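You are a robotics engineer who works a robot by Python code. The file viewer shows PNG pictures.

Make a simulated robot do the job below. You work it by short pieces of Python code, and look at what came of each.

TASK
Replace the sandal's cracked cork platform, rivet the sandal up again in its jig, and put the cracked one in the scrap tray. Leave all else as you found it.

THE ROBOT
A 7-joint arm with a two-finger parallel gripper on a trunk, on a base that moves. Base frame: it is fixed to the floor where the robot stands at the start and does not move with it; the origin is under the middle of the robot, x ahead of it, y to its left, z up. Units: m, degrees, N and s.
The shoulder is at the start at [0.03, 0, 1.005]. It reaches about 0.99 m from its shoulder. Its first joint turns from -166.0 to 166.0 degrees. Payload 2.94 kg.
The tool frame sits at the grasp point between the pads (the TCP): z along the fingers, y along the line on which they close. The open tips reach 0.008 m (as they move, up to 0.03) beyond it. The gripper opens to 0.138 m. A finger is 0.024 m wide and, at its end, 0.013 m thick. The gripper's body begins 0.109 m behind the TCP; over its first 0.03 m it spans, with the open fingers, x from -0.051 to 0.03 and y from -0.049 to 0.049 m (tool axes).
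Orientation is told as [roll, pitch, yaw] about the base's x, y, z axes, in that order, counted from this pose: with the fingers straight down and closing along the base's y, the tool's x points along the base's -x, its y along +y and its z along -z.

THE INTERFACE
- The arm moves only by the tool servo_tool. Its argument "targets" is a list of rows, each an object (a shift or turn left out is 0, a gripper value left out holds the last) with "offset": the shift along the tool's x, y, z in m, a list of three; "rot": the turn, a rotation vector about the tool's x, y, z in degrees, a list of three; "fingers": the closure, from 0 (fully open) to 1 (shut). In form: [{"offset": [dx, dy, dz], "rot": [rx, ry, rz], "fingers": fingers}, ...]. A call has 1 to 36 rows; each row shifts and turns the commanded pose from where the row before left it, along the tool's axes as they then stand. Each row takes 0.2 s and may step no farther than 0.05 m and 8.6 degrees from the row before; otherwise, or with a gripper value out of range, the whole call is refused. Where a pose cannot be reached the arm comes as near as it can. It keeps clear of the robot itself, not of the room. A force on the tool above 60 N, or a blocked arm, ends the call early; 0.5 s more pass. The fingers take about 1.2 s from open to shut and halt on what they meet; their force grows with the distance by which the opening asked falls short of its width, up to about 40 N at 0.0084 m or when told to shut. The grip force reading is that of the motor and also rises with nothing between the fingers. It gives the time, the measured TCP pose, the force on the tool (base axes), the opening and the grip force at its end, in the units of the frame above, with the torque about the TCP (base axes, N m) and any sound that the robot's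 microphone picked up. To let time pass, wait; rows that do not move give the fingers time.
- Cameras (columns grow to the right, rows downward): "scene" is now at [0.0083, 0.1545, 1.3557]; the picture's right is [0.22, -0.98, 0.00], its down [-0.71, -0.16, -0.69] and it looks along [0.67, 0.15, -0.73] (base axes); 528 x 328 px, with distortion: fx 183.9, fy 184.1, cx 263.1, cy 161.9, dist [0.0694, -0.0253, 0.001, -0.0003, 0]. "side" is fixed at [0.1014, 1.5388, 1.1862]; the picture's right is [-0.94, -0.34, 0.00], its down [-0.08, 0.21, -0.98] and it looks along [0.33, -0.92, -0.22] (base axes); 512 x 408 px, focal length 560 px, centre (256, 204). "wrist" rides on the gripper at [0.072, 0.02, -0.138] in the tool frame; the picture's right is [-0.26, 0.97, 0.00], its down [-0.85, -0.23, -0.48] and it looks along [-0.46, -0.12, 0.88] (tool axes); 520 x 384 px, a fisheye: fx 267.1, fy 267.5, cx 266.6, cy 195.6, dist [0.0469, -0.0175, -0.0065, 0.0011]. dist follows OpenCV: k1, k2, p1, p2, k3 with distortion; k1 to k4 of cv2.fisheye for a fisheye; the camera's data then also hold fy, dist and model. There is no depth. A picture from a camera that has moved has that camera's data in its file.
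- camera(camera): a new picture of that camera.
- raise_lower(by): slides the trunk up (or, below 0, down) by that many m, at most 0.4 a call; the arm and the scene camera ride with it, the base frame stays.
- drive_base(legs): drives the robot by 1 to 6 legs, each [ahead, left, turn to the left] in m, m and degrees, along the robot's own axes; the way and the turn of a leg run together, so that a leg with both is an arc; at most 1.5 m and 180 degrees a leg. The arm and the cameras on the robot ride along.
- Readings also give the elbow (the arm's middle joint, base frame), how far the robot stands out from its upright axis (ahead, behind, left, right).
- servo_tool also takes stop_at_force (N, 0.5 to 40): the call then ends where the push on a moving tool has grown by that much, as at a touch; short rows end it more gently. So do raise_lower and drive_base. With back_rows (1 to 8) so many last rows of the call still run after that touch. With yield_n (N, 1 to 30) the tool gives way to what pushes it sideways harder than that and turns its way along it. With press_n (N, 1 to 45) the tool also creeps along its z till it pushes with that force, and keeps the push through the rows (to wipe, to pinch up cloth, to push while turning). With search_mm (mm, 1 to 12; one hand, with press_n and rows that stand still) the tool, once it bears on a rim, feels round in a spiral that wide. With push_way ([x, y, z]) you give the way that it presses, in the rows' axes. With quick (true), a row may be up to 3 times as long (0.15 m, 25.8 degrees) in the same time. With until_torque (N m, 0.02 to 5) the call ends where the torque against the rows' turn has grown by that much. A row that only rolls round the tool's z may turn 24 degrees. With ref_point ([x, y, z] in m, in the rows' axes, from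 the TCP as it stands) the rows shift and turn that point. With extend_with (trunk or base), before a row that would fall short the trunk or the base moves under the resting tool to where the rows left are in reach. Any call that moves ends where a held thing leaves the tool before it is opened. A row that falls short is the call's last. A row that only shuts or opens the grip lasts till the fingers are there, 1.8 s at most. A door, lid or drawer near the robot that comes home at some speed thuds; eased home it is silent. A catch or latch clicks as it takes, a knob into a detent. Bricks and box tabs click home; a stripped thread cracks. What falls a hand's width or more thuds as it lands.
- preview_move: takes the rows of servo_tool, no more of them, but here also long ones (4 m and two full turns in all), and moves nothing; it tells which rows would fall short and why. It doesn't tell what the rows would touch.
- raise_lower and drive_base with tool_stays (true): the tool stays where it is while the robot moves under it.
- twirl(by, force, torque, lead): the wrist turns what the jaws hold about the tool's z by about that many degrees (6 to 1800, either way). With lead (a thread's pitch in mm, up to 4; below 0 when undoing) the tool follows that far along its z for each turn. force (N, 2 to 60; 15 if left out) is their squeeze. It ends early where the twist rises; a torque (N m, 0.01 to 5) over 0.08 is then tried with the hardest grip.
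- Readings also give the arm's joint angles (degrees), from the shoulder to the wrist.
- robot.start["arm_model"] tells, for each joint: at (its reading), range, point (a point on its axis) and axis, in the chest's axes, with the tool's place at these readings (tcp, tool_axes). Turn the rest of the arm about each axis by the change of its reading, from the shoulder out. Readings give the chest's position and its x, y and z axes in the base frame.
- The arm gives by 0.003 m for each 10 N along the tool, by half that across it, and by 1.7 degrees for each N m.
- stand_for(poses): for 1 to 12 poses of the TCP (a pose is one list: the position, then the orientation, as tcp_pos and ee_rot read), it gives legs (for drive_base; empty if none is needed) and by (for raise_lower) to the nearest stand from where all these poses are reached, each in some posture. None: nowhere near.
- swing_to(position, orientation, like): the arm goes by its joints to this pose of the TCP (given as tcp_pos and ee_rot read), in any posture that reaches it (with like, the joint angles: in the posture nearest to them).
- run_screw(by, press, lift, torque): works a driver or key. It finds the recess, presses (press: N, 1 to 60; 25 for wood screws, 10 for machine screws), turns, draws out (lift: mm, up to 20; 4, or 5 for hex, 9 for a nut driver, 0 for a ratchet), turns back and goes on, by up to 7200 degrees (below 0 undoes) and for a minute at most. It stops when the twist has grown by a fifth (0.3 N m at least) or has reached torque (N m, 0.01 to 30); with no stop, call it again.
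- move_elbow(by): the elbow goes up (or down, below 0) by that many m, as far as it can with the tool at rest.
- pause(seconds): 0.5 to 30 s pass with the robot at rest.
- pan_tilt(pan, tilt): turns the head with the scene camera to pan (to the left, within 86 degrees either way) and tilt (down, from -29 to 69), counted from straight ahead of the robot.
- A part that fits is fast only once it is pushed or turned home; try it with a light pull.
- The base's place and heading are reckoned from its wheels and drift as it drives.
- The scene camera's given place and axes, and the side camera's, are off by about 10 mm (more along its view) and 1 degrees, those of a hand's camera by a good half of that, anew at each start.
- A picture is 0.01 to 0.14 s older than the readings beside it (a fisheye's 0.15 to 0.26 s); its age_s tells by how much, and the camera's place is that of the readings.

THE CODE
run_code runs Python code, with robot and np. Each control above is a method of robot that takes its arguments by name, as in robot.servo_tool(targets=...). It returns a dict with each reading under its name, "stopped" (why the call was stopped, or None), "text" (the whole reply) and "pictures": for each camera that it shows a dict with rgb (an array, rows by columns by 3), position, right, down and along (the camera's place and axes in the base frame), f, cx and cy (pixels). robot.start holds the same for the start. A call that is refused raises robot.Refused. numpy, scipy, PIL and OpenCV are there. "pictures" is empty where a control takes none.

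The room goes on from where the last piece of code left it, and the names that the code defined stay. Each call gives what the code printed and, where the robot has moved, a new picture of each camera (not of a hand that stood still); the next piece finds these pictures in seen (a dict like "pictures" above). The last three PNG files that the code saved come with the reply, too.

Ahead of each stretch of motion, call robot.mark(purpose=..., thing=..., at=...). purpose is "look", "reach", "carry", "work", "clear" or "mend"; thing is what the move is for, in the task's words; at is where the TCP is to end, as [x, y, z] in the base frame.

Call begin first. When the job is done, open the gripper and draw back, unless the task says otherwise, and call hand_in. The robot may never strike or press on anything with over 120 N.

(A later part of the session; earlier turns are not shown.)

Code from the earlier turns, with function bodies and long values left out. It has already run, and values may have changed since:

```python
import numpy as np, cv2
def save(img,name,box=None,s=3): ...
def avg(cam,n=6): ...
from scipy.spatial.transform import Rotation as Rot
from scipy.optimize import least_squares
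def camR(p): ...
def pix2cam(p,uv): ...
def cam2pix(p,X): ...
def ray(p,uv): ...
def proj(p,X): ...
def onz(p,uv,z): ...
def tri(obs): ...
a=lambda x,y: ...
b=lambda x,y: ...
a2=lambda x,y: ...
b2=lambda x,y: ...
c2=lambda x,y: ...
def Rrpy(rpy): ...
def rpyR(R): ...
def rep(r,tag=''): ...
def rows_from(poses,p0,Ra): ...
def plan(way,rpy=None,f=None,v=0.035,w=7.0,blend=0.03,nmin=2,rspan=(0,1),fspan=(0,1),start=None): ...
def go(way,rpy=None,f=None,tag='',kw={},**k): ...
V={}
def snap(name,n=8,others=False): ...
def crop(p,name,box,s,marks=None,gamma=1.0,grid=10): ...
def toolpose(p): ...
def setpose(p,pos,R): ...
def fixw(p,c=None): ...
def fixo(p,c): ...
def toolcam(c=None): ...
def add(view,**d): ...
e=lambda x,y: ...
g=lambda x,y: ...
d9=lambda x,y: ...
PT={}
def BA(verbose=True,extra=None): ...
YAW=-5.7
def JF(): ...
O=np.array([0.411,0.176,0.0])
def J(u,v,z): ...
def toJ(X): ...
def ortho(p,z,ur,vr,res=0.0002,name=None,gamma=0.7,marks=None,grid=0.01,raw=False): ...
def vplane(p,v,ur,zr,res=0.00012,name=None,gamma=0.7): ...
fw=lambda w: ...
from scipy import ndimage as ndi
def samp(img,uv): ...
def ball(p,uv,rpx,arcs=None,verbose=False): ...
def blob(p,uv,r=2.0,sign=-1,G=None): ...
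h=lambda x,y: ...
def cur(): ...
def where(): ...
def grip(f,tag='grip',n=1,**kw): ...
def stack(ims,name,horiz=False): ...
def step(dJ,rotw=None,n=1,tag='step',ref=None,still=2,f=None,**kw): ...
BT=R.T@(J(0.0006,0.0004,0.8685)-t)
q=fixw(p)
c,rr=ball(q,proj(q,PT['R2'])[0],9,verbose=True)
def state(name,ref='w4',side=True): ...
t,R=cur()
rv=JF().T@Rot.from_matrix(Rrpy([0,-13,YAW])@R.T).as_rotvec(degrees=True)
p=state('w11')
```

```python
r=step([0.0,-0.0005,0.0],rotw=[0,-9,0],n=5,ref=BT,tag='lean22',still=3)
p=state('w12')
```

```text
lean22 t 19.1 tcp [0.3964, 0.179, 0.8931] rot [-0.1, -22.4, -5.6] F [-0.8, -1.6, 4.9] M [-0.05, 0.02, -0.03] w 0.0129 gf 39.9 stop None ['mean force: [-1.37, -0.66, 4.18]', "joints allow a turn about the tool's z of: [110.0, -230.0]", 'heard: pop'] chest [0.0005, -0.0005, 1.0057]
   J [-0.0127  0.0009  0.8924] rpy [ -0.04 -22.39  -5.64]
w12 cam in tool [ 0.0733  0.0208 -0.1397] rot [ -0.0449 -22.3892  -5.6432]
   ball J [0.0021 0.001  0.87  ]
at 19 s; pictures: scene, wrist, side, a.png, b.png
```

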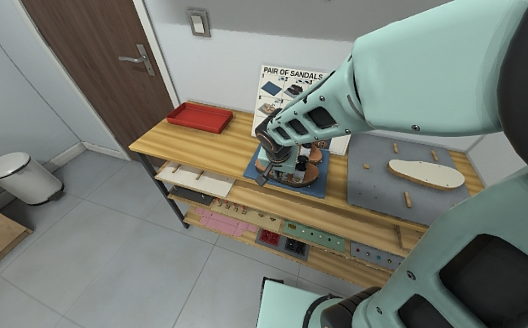

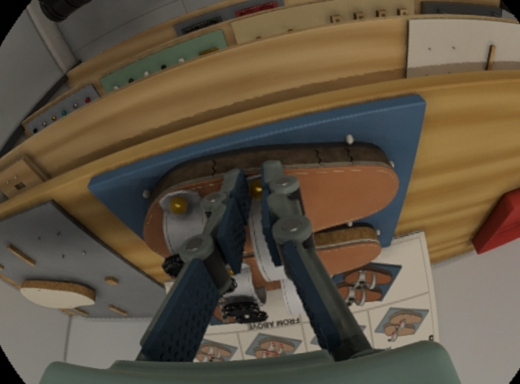

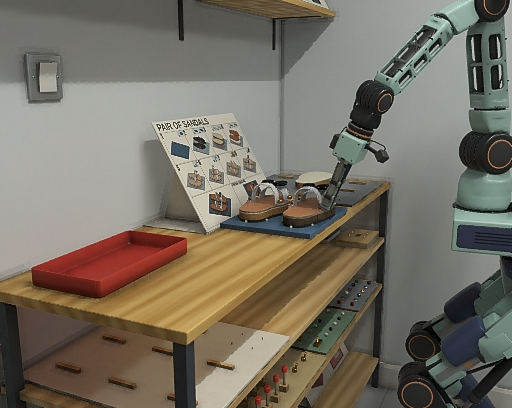

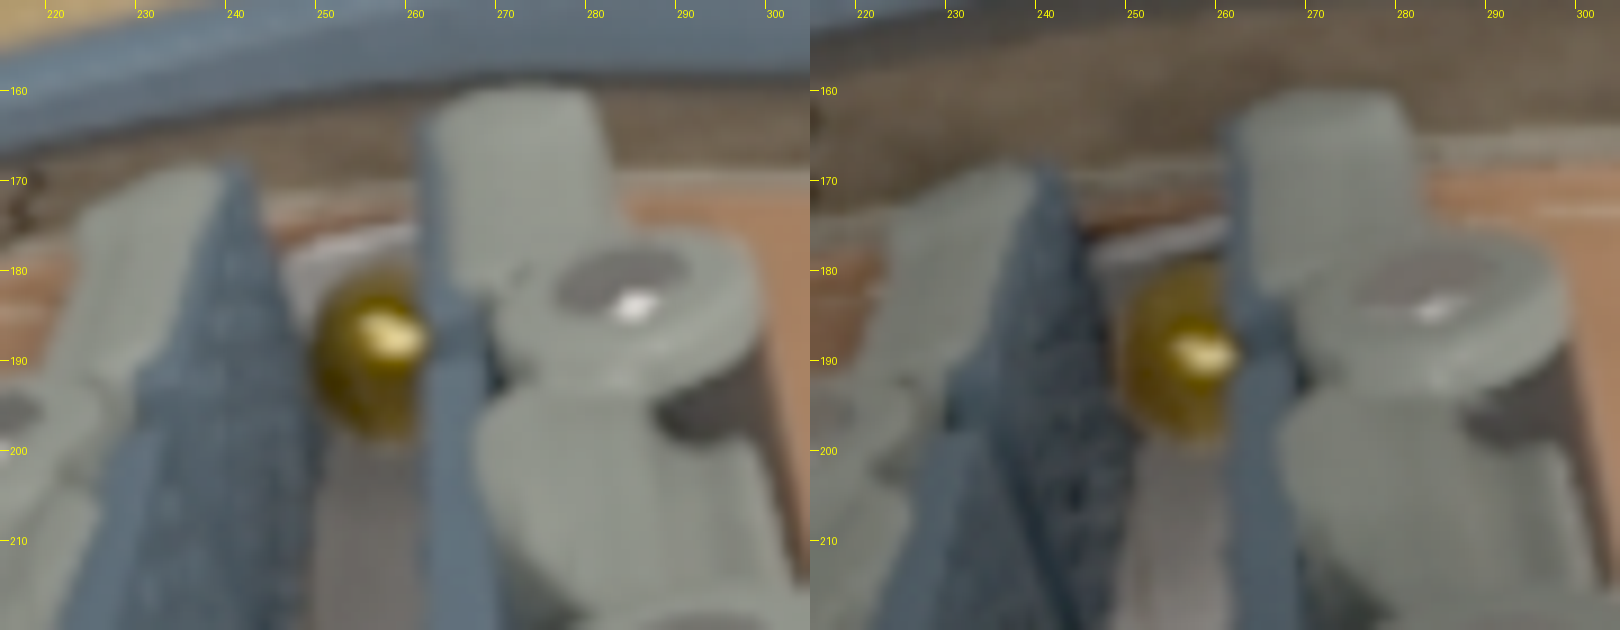

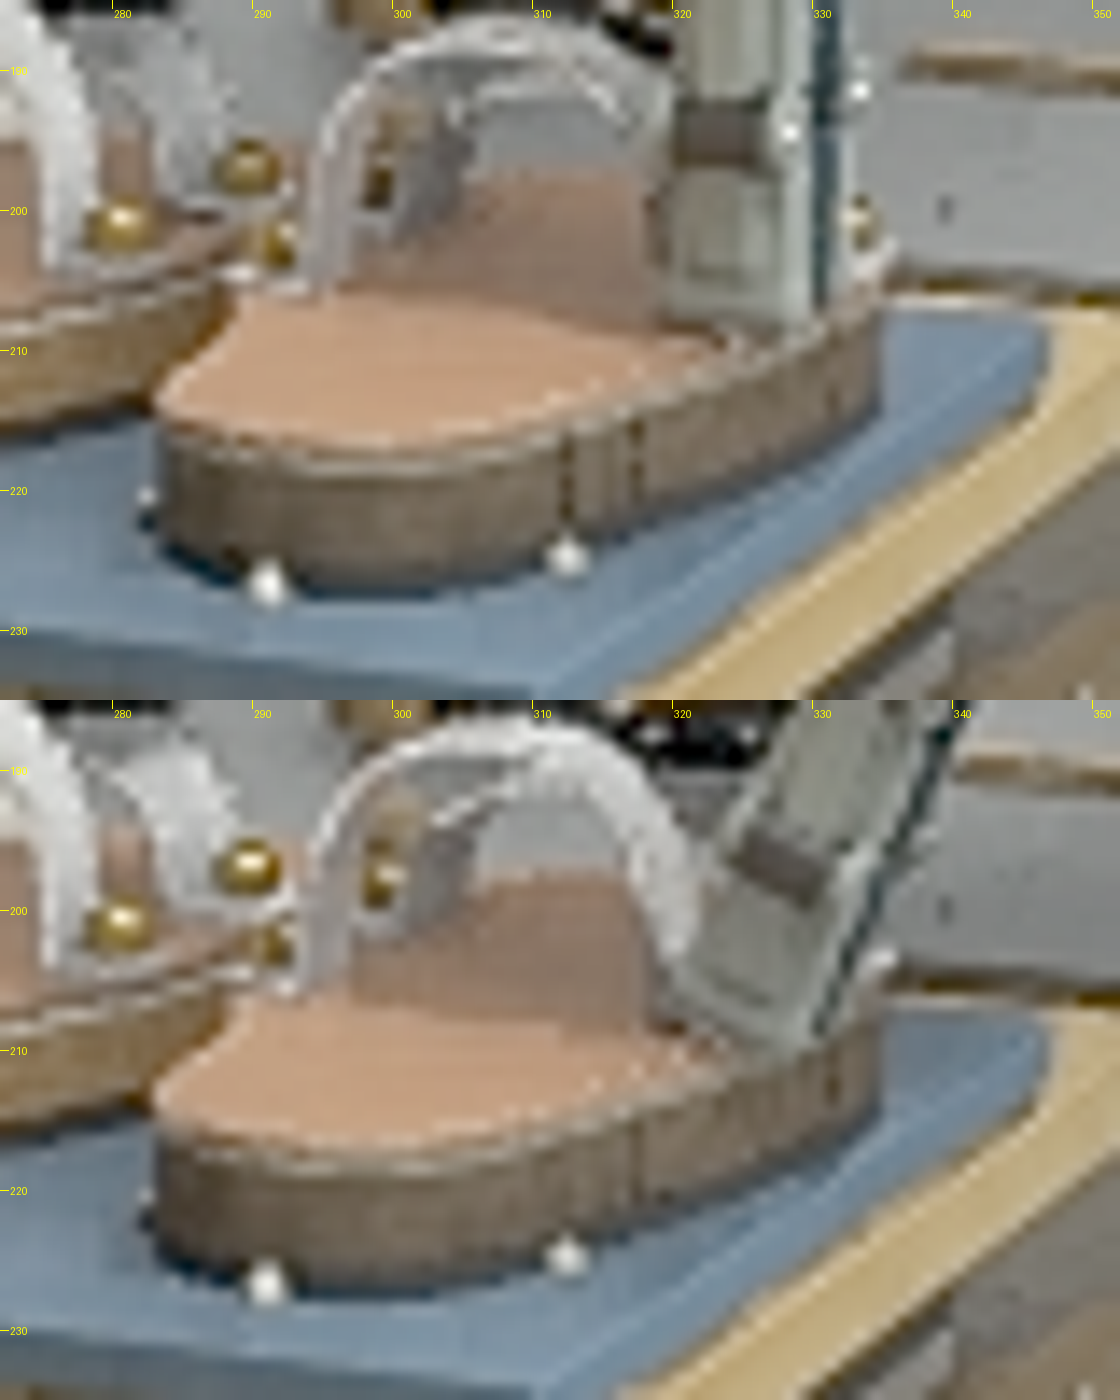

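```python
robot.mark(purpose='work',thing='rivet (narrow strap, near side): pull out',at=list(J(-0.014,0.0005,0.91)))
r=step([-0.0015,-0.0003,0.018],n=6,tag='out',still=2)
p=state('w13')
crop(p,'c.png',(225,150,295,220),16,gamma=0.55)
```

```text
out t 20.8 tcp [0.3959, 0.1788, 0.9109] rot [0.1, -22.2, -5.5] F [0.0, -0.8, 0.2] M [0.01, -0.03, -0.03] w 0.0129 gf 39.3 stop None ['mean force: [-0.2, 0.21, 0.31]', "joints allow a turn about the tool's z of: [110.0, -230.0]"] chest [0.0008, -0.0004, 1.0057]
   J [-0.0147 -0.0006  0.9095] rpy [ -0.07 -22.17  -5.65]
w13 cam in tool [ 0.0733  0.0208 -0.1397] rot [ -0.0704 -22.1727  -5.6477]
   ball J [ 0.0001 -0.0006  0.8871]
at 21 s; pictures: scene, wrist, side, a.png, b.png, c.png
```

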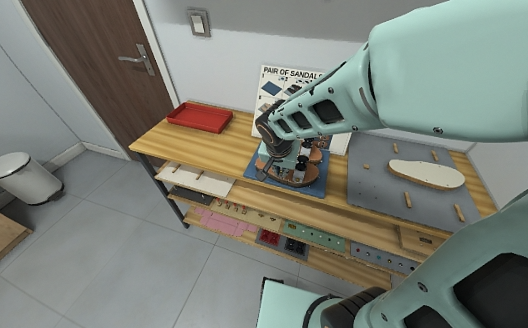

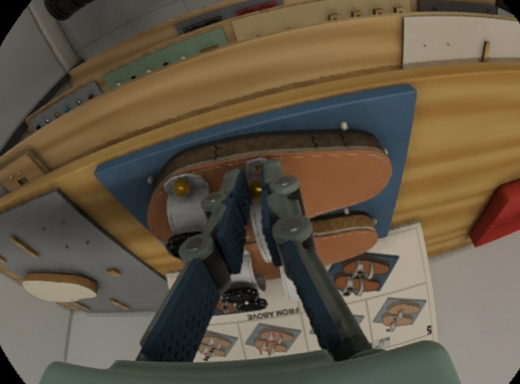

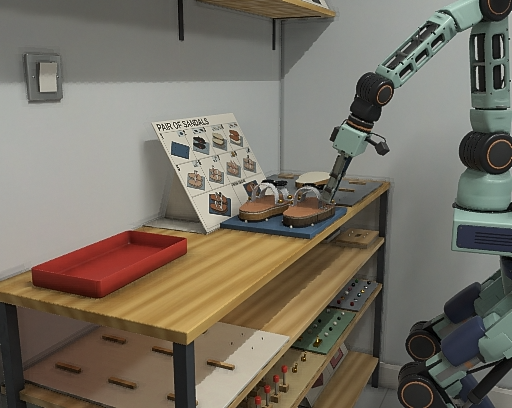

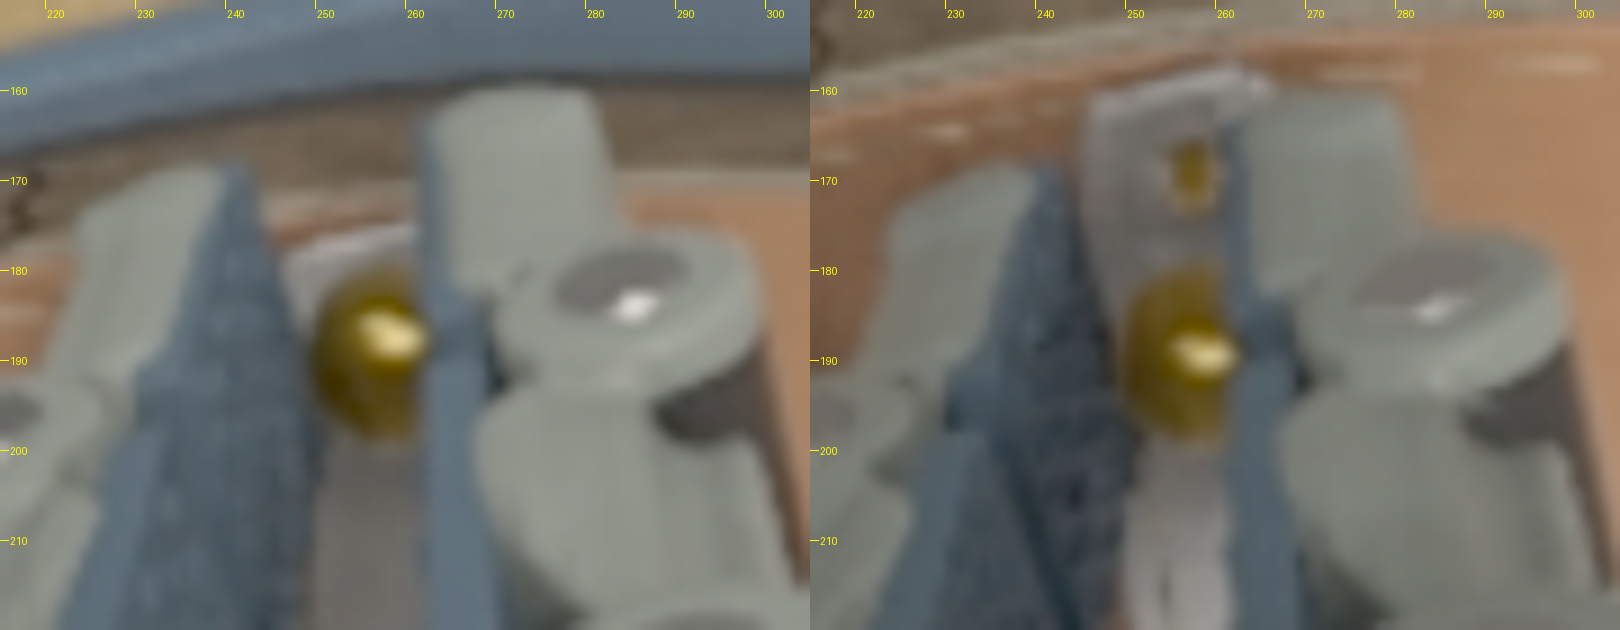

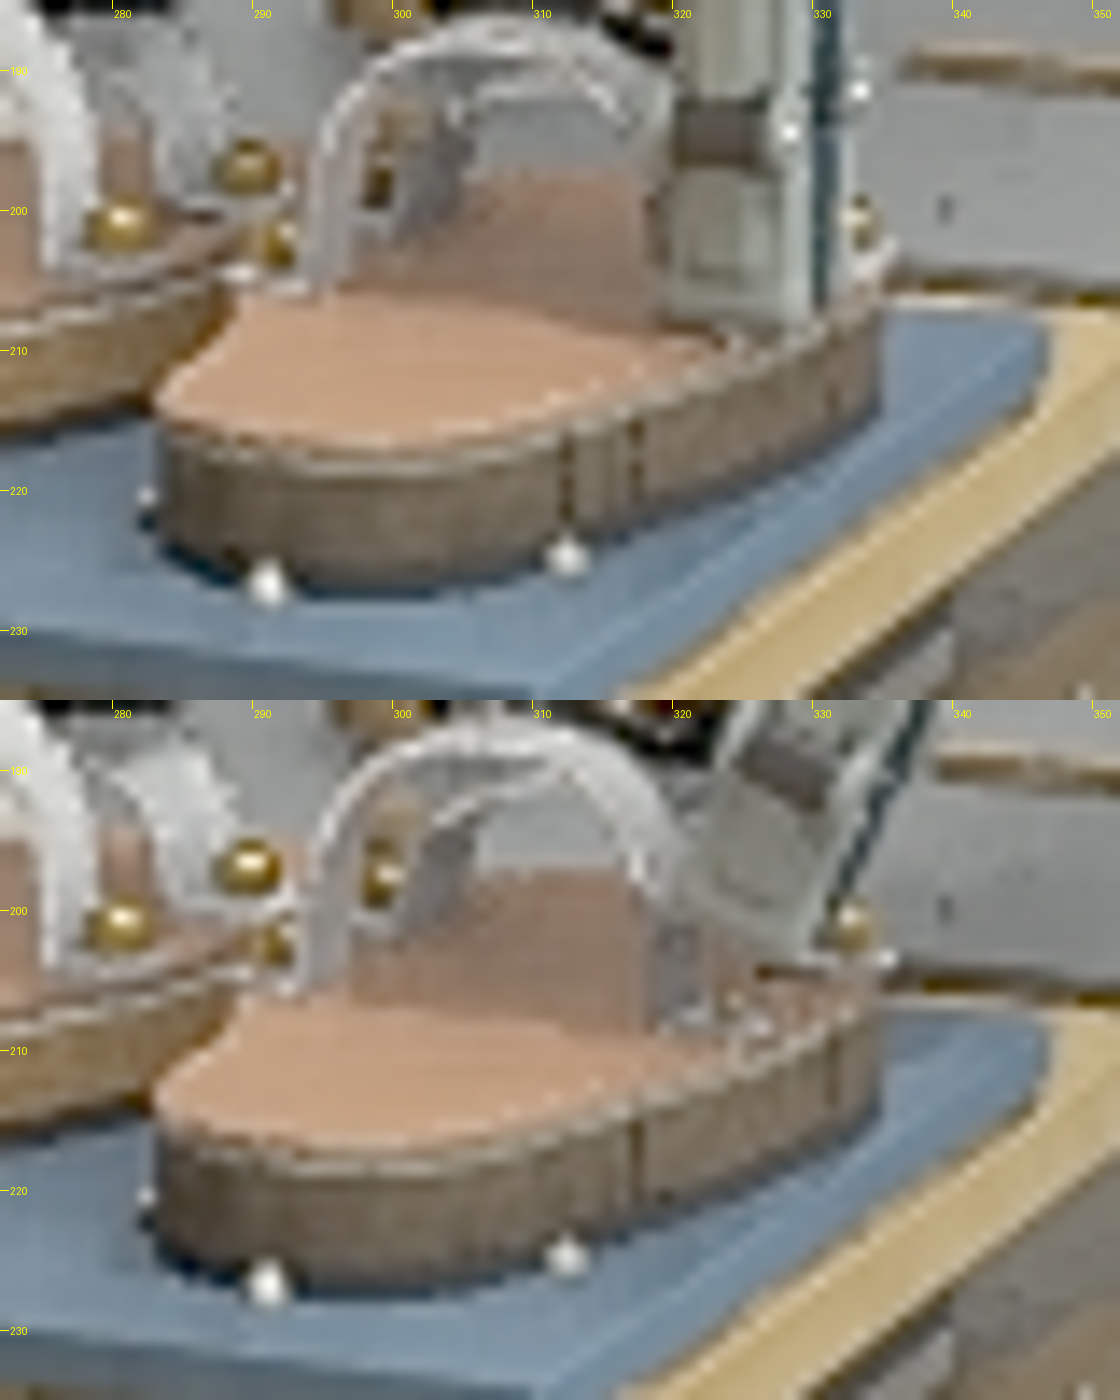

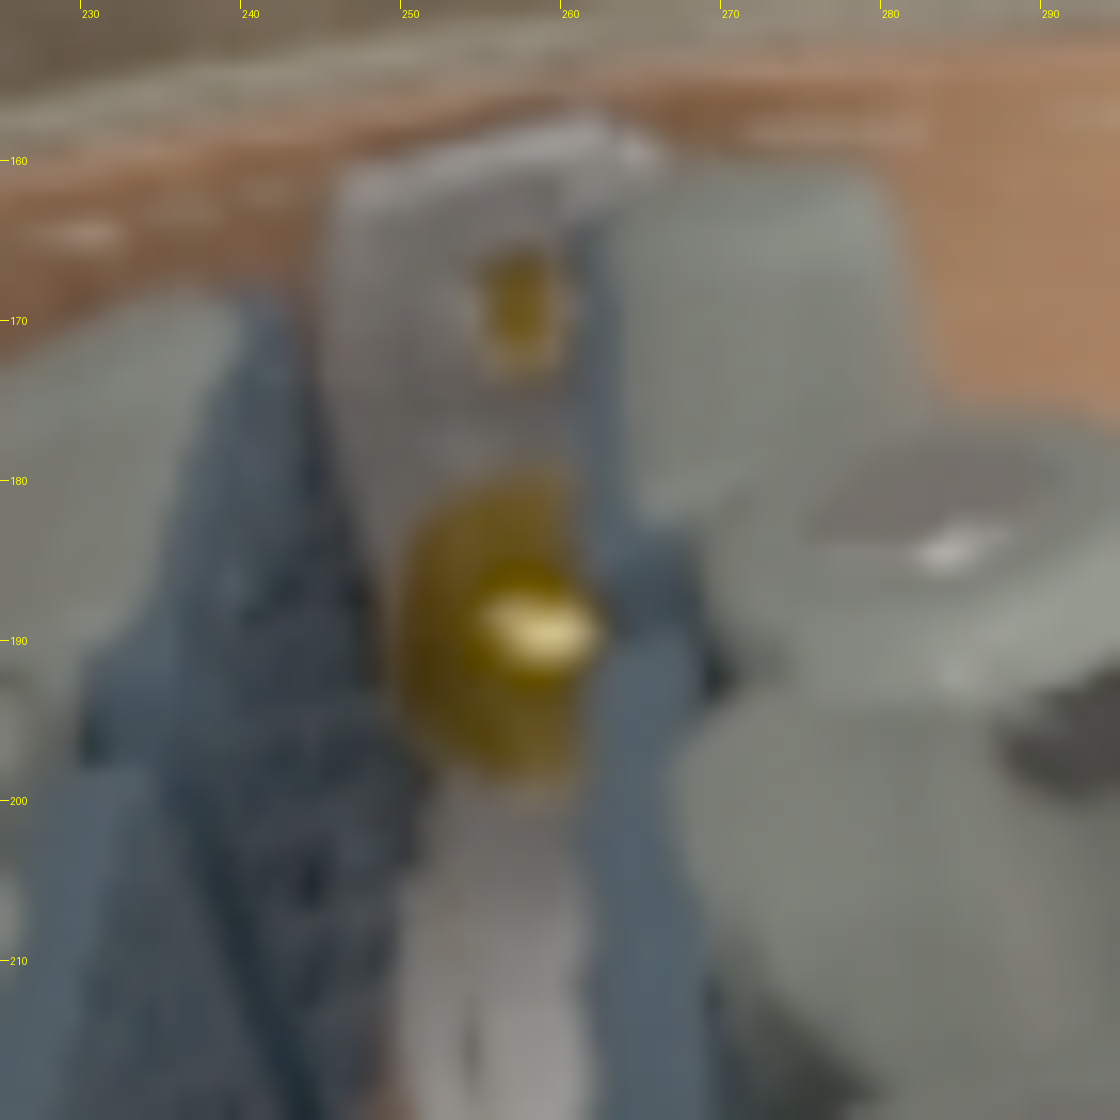

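```python
p=snap('w13',16,others=True); q=fixw(p)
print(proj(q,np.array([J(0.0021,0.001,z) for z in (0.862,0.864,0.866,0.868,0.870)])))
for v in ('w11','w12','w13'):
    qq=fixw(V[v]); c,rr=ball(qq,proj(qq,PT['R2'])[0],9); print(v,'R2',toJ(onz(qq,c,0.8685)))
crop(p,'a.png',(240,150,280,205),22,gamma=0.5,marks=proj(q,np.array([J(0.0021,0.001,z) for z in (0.862,0.868)])))
crop(p,'b.png',(0,200,140,320),11,gamma=0.5)
D=avg('side',8); crop(D,'c.png',(330,178,385,215),24,gamma=0.8)
```

```text
w13 cam in tool [ 0.0733  0.0208 -0.1397] rot [ -0.0704 -22.1727  -5.6477]
[[258.9385 165.5528]
 [259.1241 167.3837]
 [259.3125 169.241 ]
 [259.5038 171.1251]
 [259.6979 173.0364]]
w11 R2 [[-0.0009 -0.0592  0.8685]]
w12 R2 [[-0.0012 -0.0601  0.8685]]
w13 R2 [[-0.0007 -0.0607  0.8685]]
at 21 s; pictures: a.png, b.png, c.png
```

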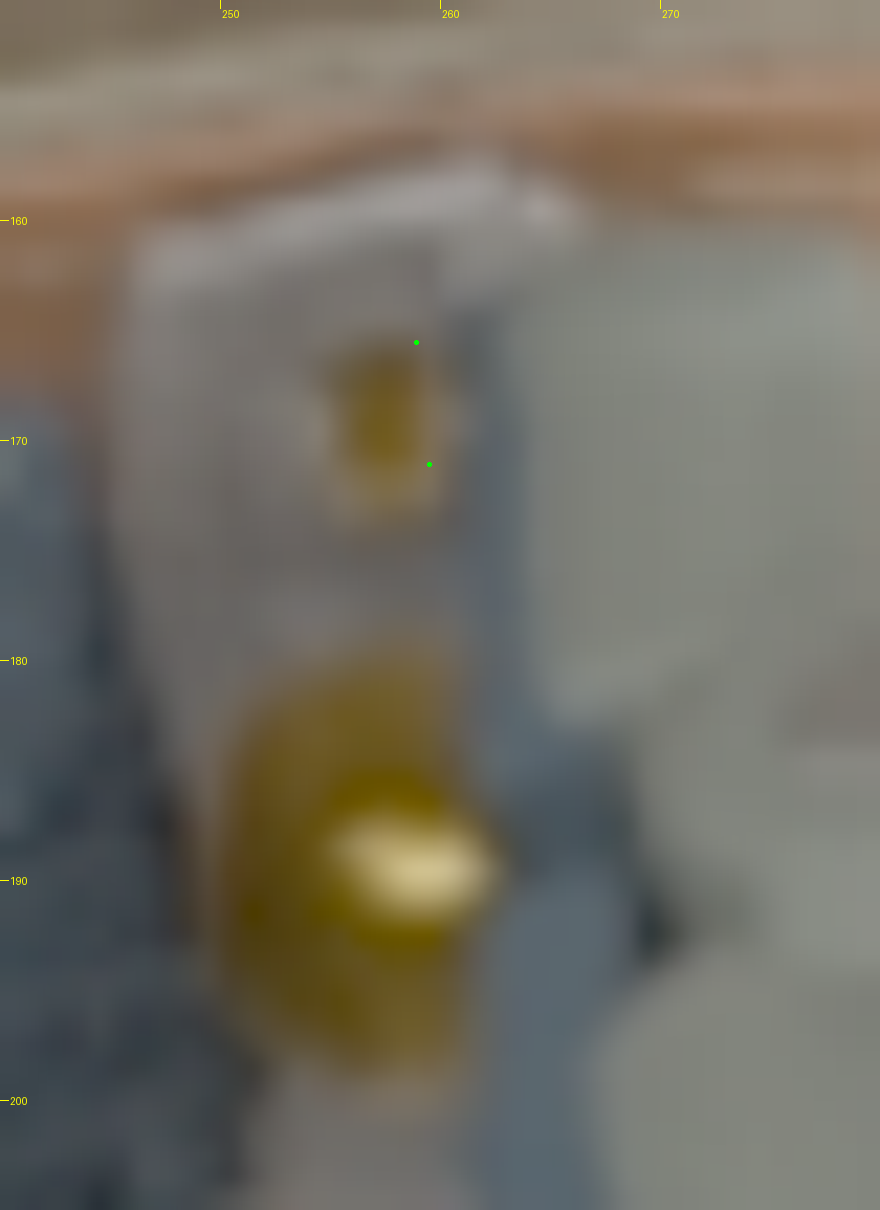

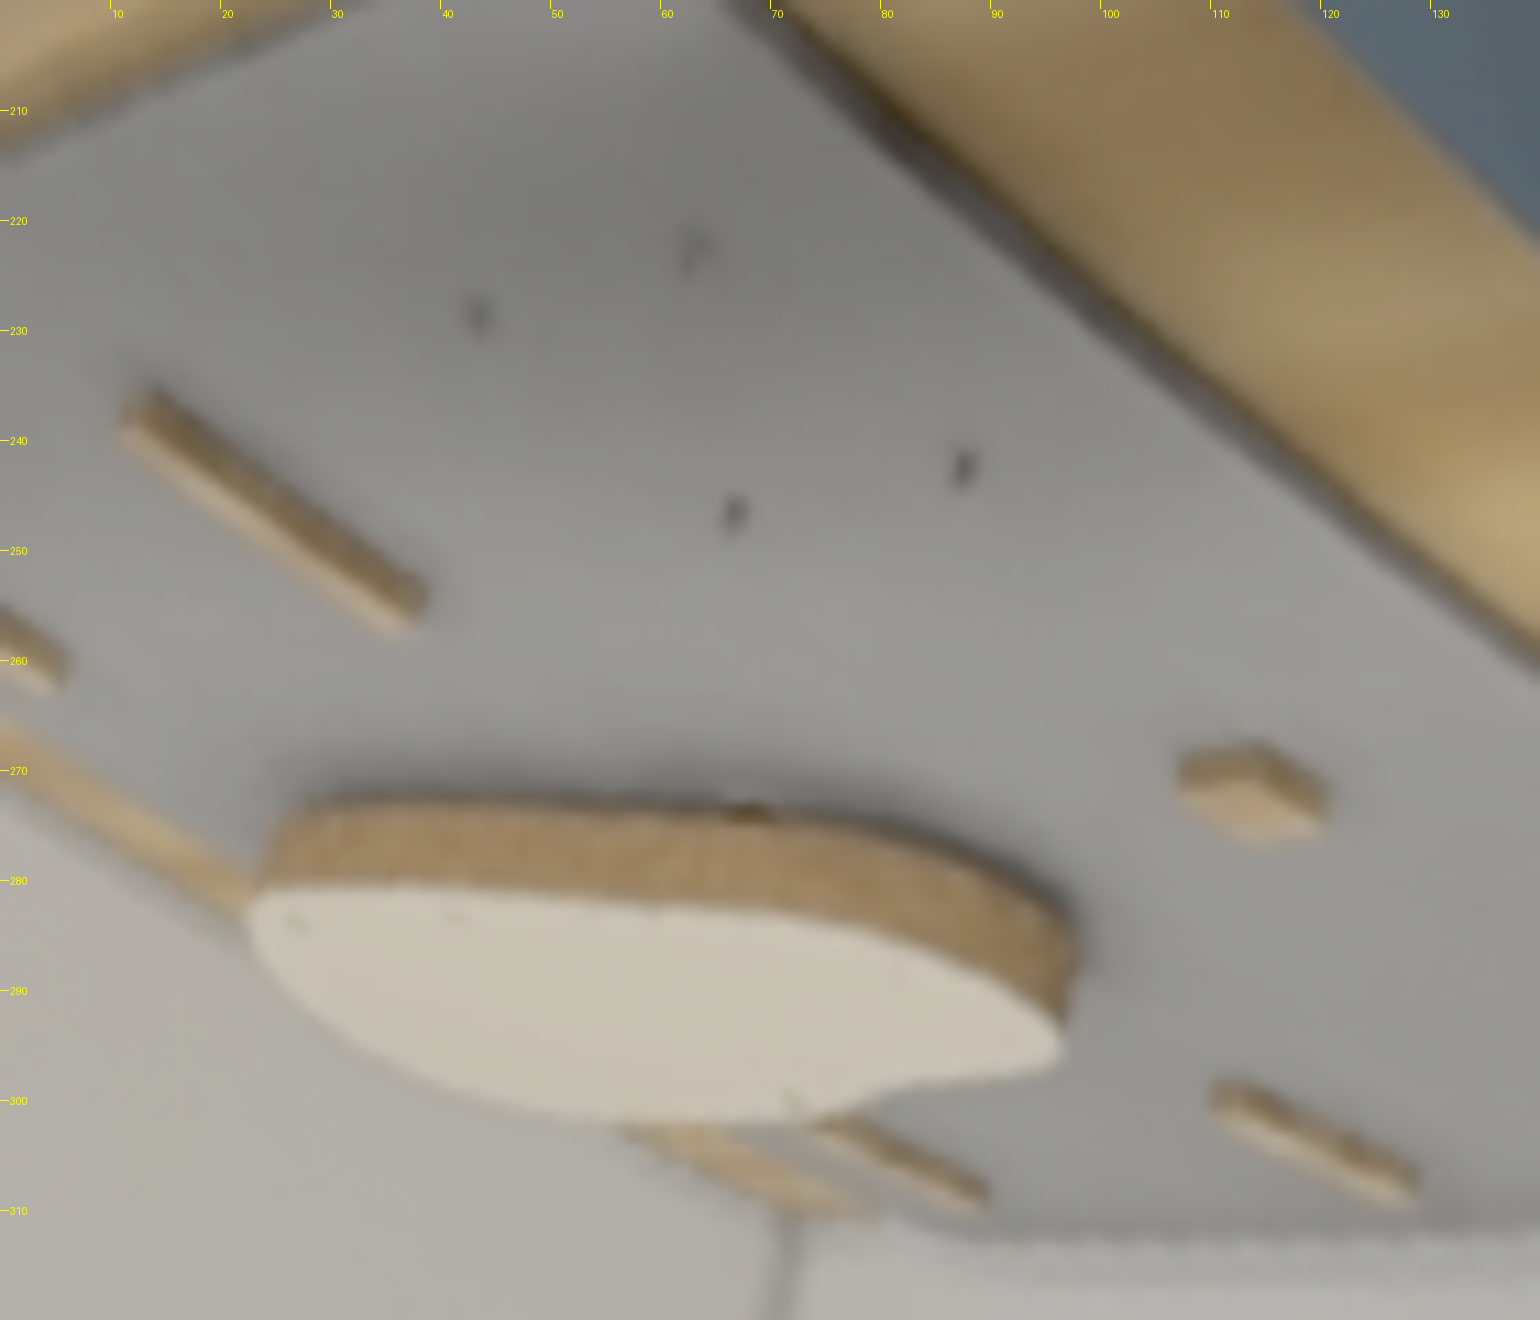

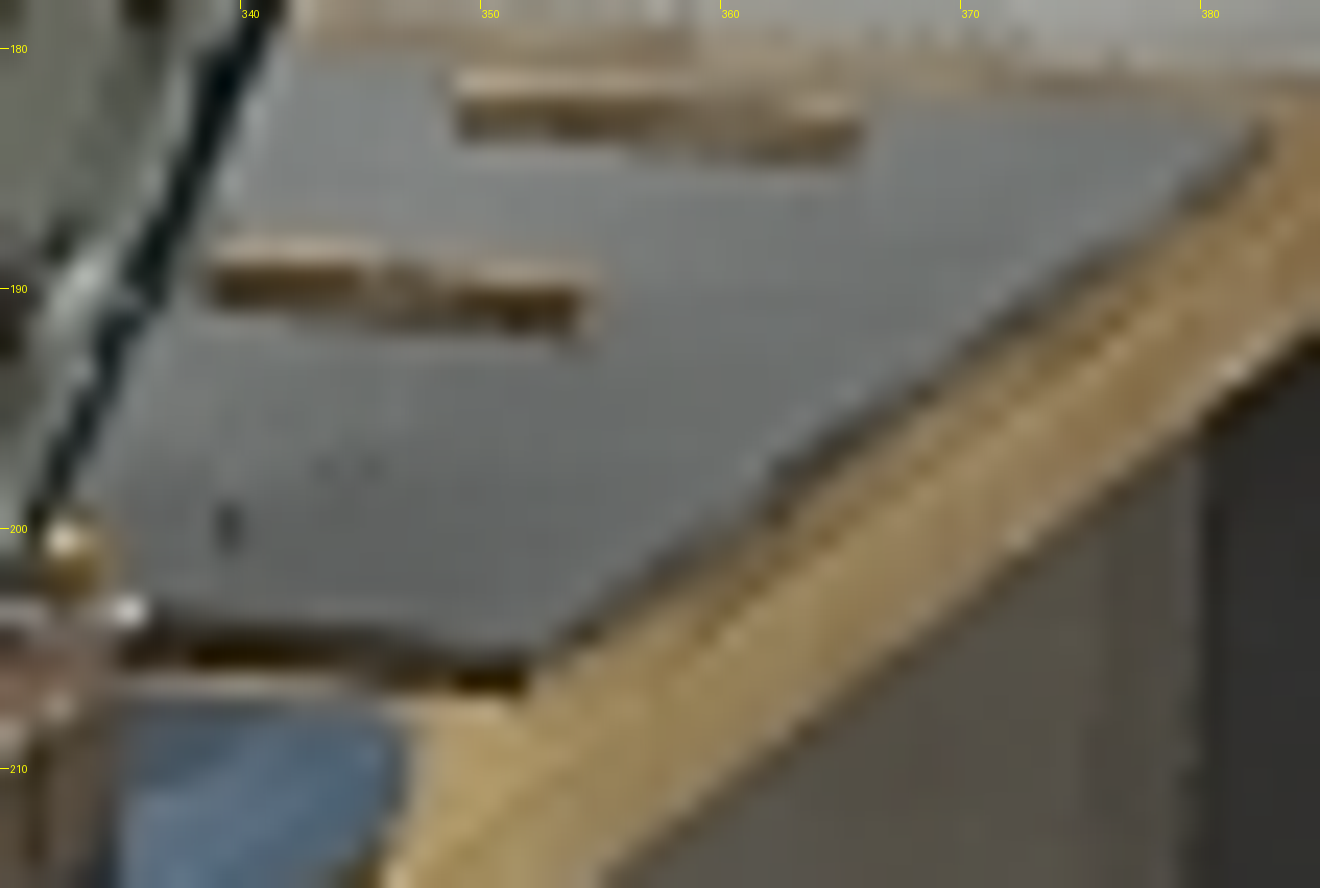

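```python
def ballpos():
    t,R=cur(); return toJ(t+R@BT)
robot.mark(purpose='mend',thing='rivet cap: right the grip on its post',at=list(J(-0.013,-0.0003,0.8935)))
r=step(np.array([0.0018,-0.0003,0.8775])-ballpos(),n=3,tag='over',still=1); print(ballpos())
e_=np.array([0.0018,-0.0003,0.8712])-ballpos()
r=step(e_,n=4,tag='on',still=2,stop_at_force=2.0); print(ballpos())
p=state('w14',ref='w12',side=False)
```

```text
over t 21.9 tcp [0.3975, 0.1785, 0.8984] rot [0.0, -22.2, -5.5] F [1.0, -0.1, -0.6] M [0.02, 0.03, -0.01] w 0.0129 gf 39.6 stop None ["joints allow a turn about the tool's z of: [110.0, -230.0]"] chest [0.0008, -0.0004, 1.0057]
   J [-0.0126  0.0012  0.899 ] rpy [ -0.04 -22.17  -5.63]
[0.0021 0.0013 0.8766]
on t 23.2 tcp [0.3964, 0.1785, 0.8961] rot [0.1, -22.2, -5.5] F [0.6, 1.2, 0.6] M [0.01, -0.03, 0.0] w 0.0129 gf 39.9 stop stopped in row 4: the force on the tool changed by as much as was asked; the commanded pose now lies on the row's line, as far along as the tool got ["joints allow a turn about the tool's z of: [110.0, -230.0]", "stopped in row 4: the force on the tool changed by as much as was asked; the commanded pose now lies on the row's line, as far along as the tool got"] chest [0.0008, -0.0004, 1.0057]
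   J [-0.0139  0.0007  0.8957] rpy [  0.01 -22.18  -5.66]
[0.0009 0.0008 0.8733]
w14 cam in tool [ 0.0733  0.0208 -0.1397] rot [  0.0148 -22.1808  -5.6561]
   ball J [0.0009 0.0008 0.8733]
at 23 s; pictures: scene, wrist, side, a.png
```

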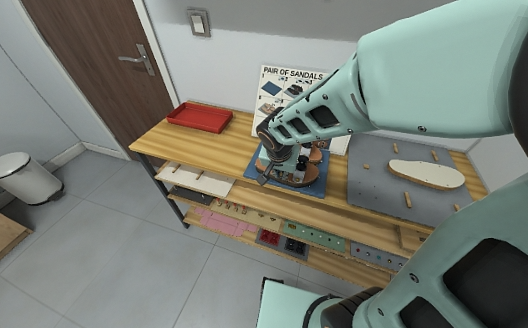

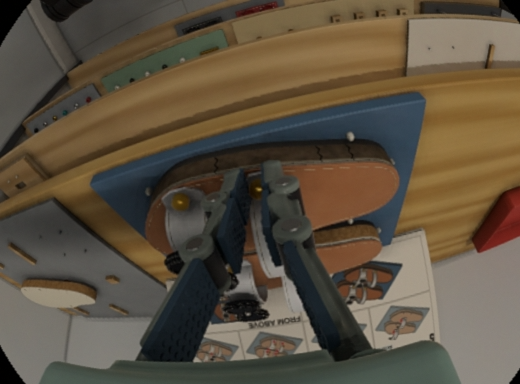

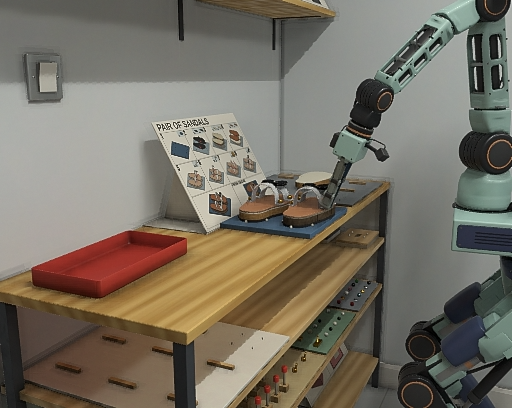

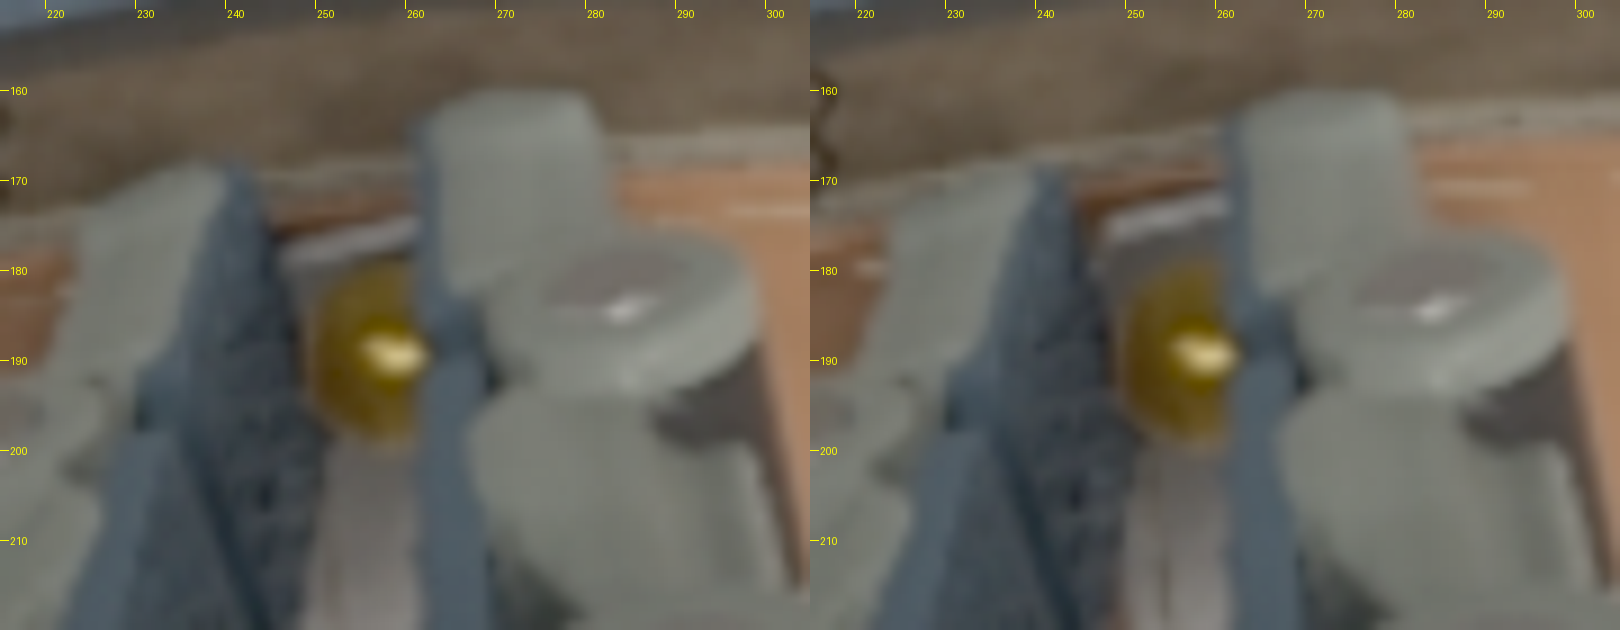

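```python
r=step([0.0008,-0.0010,-0.0008],n=1,tag='c1',still=3); print(ballpos())
r=step([0.0,0.0,-0.0015],n=1,tag='c2',still=3); print(ballpos())
p=state('w15',ref='w12',side=False)
qq=fixw(p); c,rr=ball(qq,proj(qq,PT['R2'])[0],9); print('R2',toJ(onz(qq,c,0.8685)))
```

```text
c1 t 24.1 tcp [0.3968, 0.1782, 0.8961] rot [0.1, -22.3, -5.7] F [-0.6, 2.5, 2.2] M [0.05, 0.01, 0.0] w 0.0129 gf 39.7 stop None ['mean force: [-0.71, 1.74, 2.12]', "joints allow a turn about the tool's z of: [110.0, -230.0]"] chest [0.0006, -0.0003, 1.0057]
   J [-0.0135  0.0004  0.8967] rpy [  0.16 -22.15  -5.62]
[0.0012 0.0006 0.8743]
c2 t 25.0 tcp [0.3967, 0.1783, 0.8957] rot [0.2, -22.3, -5.7] F [-1.9, 2.4, 2.6] M [0.08, -0.02, 0.03] w 0.0129 gf 40.3 stop None ['mean force: [-0.89, 2.78, 3.74]', "joints allow a turn about the tool's z of: [110.0, -230.0]"] chest [0.0006, -0.0003, 1.0057]
   J [-0.0133 -0.0001  0.893 ] rpy [  0.14 -22.21  -5.55]
[0.0014 0.     0.8707]
w15 cam in tool [ 0.0733  0.0208 -0.1397] rot [  0.1432 -22.2116  -5.5453]
   ball J [0.0014 0.     0.8707]
R2 [[-0.0022 -0.0579  0.8685]]
at 25 s; pictures: scene, wrist, side, a.png
```

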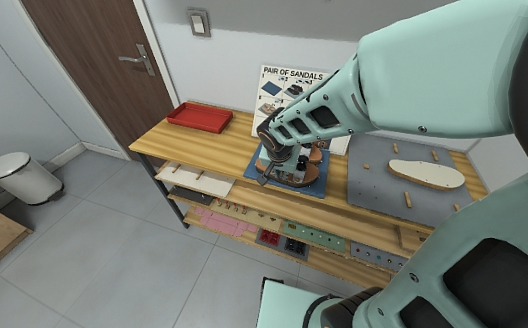

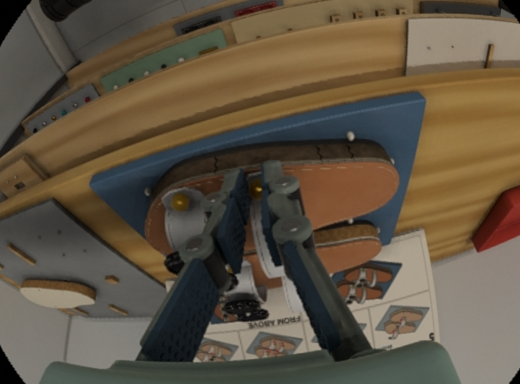

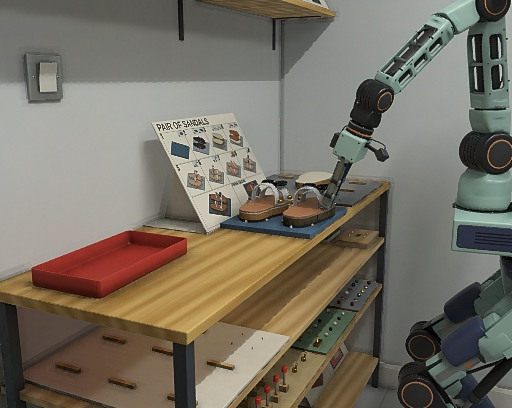

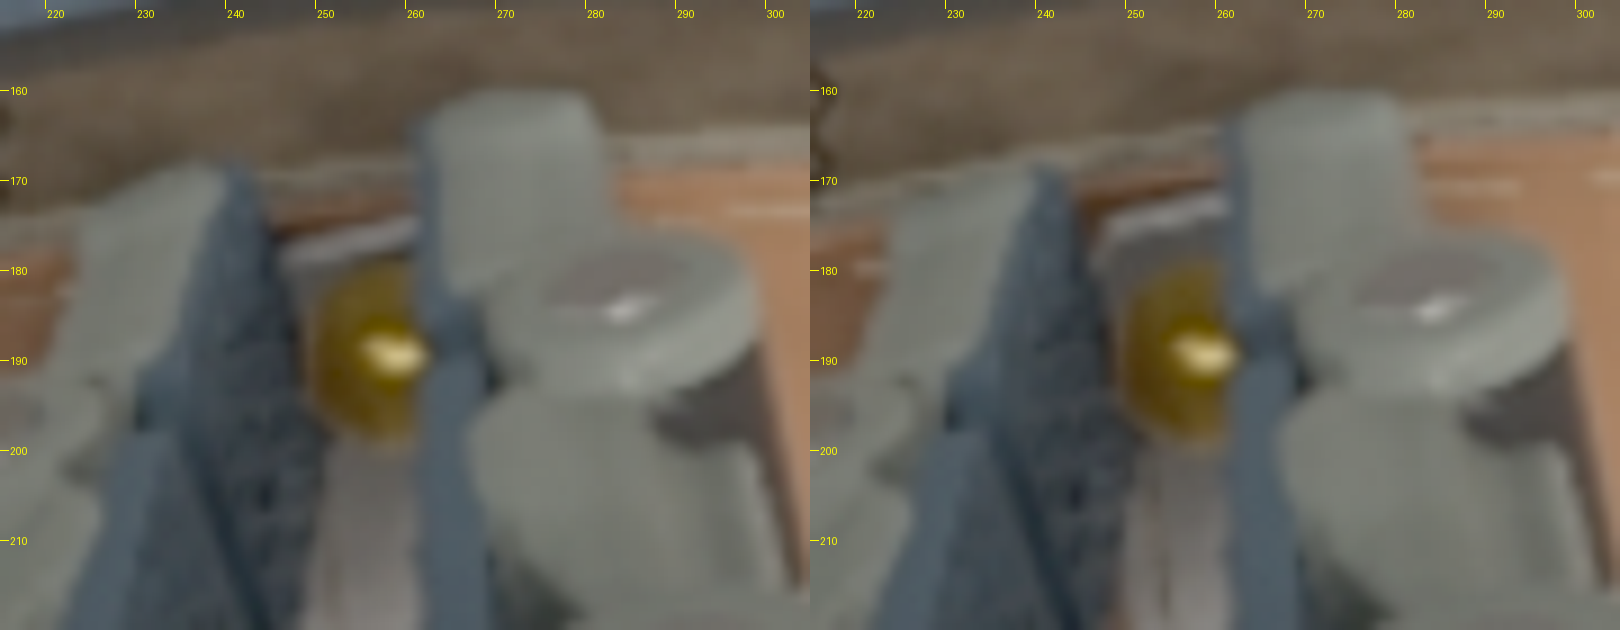

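```python
def ztip(w): return float(np.interp(w,[0,0.013,0.024,0.04,0.055,0.07,0.085,0.1,0.115,0.13,0.138],[0.0282,0.029,0.0295,0.0299,0.0297,0.0283,0.0262,0.0231,0.0188,0.0125,0.008]))
def fmask(w,grow=3):
    tc=toolcam(); M=np.zeros((384,520),np.uint8); zt=ztip(w)
    for s in (1,-1):
        segs=[[(x,s*y,z) for x in(-.0135,.0135) for y in (w/2-.0005,w/2+.014) for z in(zt+.0005,zt-.035)],
              [(x,s*y,z) for x in(-.015,.015) for y in (w/2,w/2+.023) for z in(zt-.028,zt-.046)],
              [(x,s*y,z) for x in(-.014,.014) for y in (w/2,w/2+.02) for z in(zt-.04,zt-.07)],
              [(x,s*y,z) for x in(-.015,.015) for y in (w/2+.002,w/2+.026) for z in(zt-.067,zt-.088)],
              [(x,s*y,z) for x in(-.014,.014) for y,z in ((w/2+.002,zt-.08),(w/2+.024,zt-.085),(0.008,-.105),(0.04,-.115))]]
        for sg in segs: cv2.fillConvexPoly(M,cv2.convexHull(proj(tc,np.array(sg)).round().astype(np.int32)),1)
    M[348:]=1; M[338:,380:470]=1
    return cv2.dilate(M,np.ones((2*grow+1,2*grow+1),np.uint8))>0
def hp(p):
    if '_hp' not in p:
        L=np.log(p['rgb'].astype(float)+8); p['_hp']=np.stack([ndi.gaussian_filter(L[...,k],0.8)-ndi.gaussian_filter(L[...,k],4) for k in range(3)],-1)
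    return p['_hp']
def sampl(img,uv): return cv2.remap(img.astype(np.float32),(uv[:,0]-.5).astype(np.float32).reshape(-1,1),(uv[:,1]-.5).astype(np.float32).reshape(-1,1),cv2.INTER_CUBIC).reshape(len(uv),-1)
def sampl(img,uv): return np.stack([ndi.map_coordinates(img[...,k],[uv[:,1]-.5,uv[:,0]-.5],order=1,mode='nearest') for k in range(img.shape[2])],-1)
def inside(p,uv,M):
    ok=(uv[:,0]>4)&(uv[:,0]<516)&(uv[:,1]>4)&(uv[:,1]<380); i=np.clip(uv.astype(int),0,[519,383]); return ok&~M[i[:,1],i[:,0]]
def shifted(q,x): return setpose(q,q['position']+x[:3],Rot.from_rotvec(x[3:6]).as_matrix()@camR(q))
def align(qa,qb,X,srot=0.05,verbose=False):
    """shift of camera b (and tiny turn) so that surface points X look as in view a"""
    ua=proj(qa,X); ok=inside(qa,ua,fmask(qa['r']['grip_width'],6))&inside(qb,proj(qb,X),fmask(qb['r']['grip_width'],9)); X=X[ok]
    A=sampl(hp(qa),ua[ok]); HB=hp(qb); keep=np.abs(A).max(1)>0.015; X=X[keep];A=A[keep]
    def f(x): return np.r_[((sampl(HB,proj(shifted(qb,x*[1e-3,1e-3,1e-3,1e-3,1e-3,1e-3]),X))-A)/0.03).ravel()*0.25,x[3:]/(srot*17.45)]
    s=least_squares(f,np.zeros(6),loss='soft_l1',f_scale=0.25,diff_step=None,jac=lambda x:np.stack([(f(x+0.15*e)-f(x-0.15*e))/0.3 for e in np.eye(6)],1),max_nfev=30)
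    if verbose: print('   align',len(X),s.x.round(2),'rms',np.sqrt(np.mean(s.fun**2)).round(3),'from',np.sqrt(np.mean(f(np.zeros(6))**2)).round(3))
    return shifted(qb,s.x*1e-3)
def tcp_of(q):
    tc=toolcam(); R=camR(q)@camR(tc).T; return q['position']-R@tc['position'],R
def gridJ(ur,vr,z,d=0.001):
    U,Vv=np.meshgrid(np.arange(*ur,d),np.arange(*vr,d)); return O+np.c_[U.ravel(),Vv.ravel(),np.full(U.size,z)]@JF().T
XS=np.r_[gridJ((-0.018,0.09),(0.02,0.118),0.858),gridJ((-0.02,0.01),(-0.11,-0.02),0.858)]
XJ=np.r_[gridJ((-0.025,0.15),(0.13,0.15),0.829),gridJ((-0.025,-0.012),(-0.16,0.13),0.829),gridJ((-0.025,0.06),(-0.168,-0.15),0.829)]
qa=fixw(V['w12']); ta,Ra=tcp_of(qa)
for v in ('w13','w14','w15'):
    for nm,X in (('sandal',XS),('jig',XJ)):
        qb=align(qa,fixw(V[v]),X,verbose=True); tb,Rb=tcp_of(qb); print(v,nm,'ball rel. to w12 (mm)',((tb+Rb@BT-ta-Ra@BT)@JF()*1000).round(2))
im=V['w15']['rgb'].copy(); im[fmask(0.0129,0)]//=2; save(im,'a.png',None,2)
```

```text
align 6650 [ -2.1    2.63  -4.73 -13.43 -28.03  -0.5 ] rms 0.542 from 0.87
w13 sandal ball rel. to w12 (mm) [-0.91 -0.46 16.61]
   align 8566 [ 0.65  3.08 -1.79 -6.31 -8.03 -4.12] rms 0.23 from 0.537
w13 jig ball rel. to w12 (mm) [-0.77  0.37 16.61]
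   align 6442 [ 0.44 -0.77 -1.61 -1.57 -6.24 -2.76] rms 0.258 from 0.677
w14 sandal ball rel. to w12 (mm) [-0.01 -1.44  2.56]
   align 8566 [ 0.46 -1.37 -1.08 -0.64 -3.95 -0.84] rms 0.118 from 0.436
w14 jig ball rel. to w12 (mm) [-0.15 -1.7   2.75]
   align 6400 [ 0.29 -0.3   0.69  0.88 -7.   -3.44] rms 0.251 from 1.192
w15 sandal ball rel. to w12 (mm) [ 0.41 -1.51  2.19]
   align 8566 [ 0.27 -0.57  1.03 -0.06 -5.73 -2.41] rms 0.126 from 0.73
w15 jig ball rel. to w12 (mm) [ 0.3  -1.77  2.4 ]
at 25 s; pictures: a.png
```

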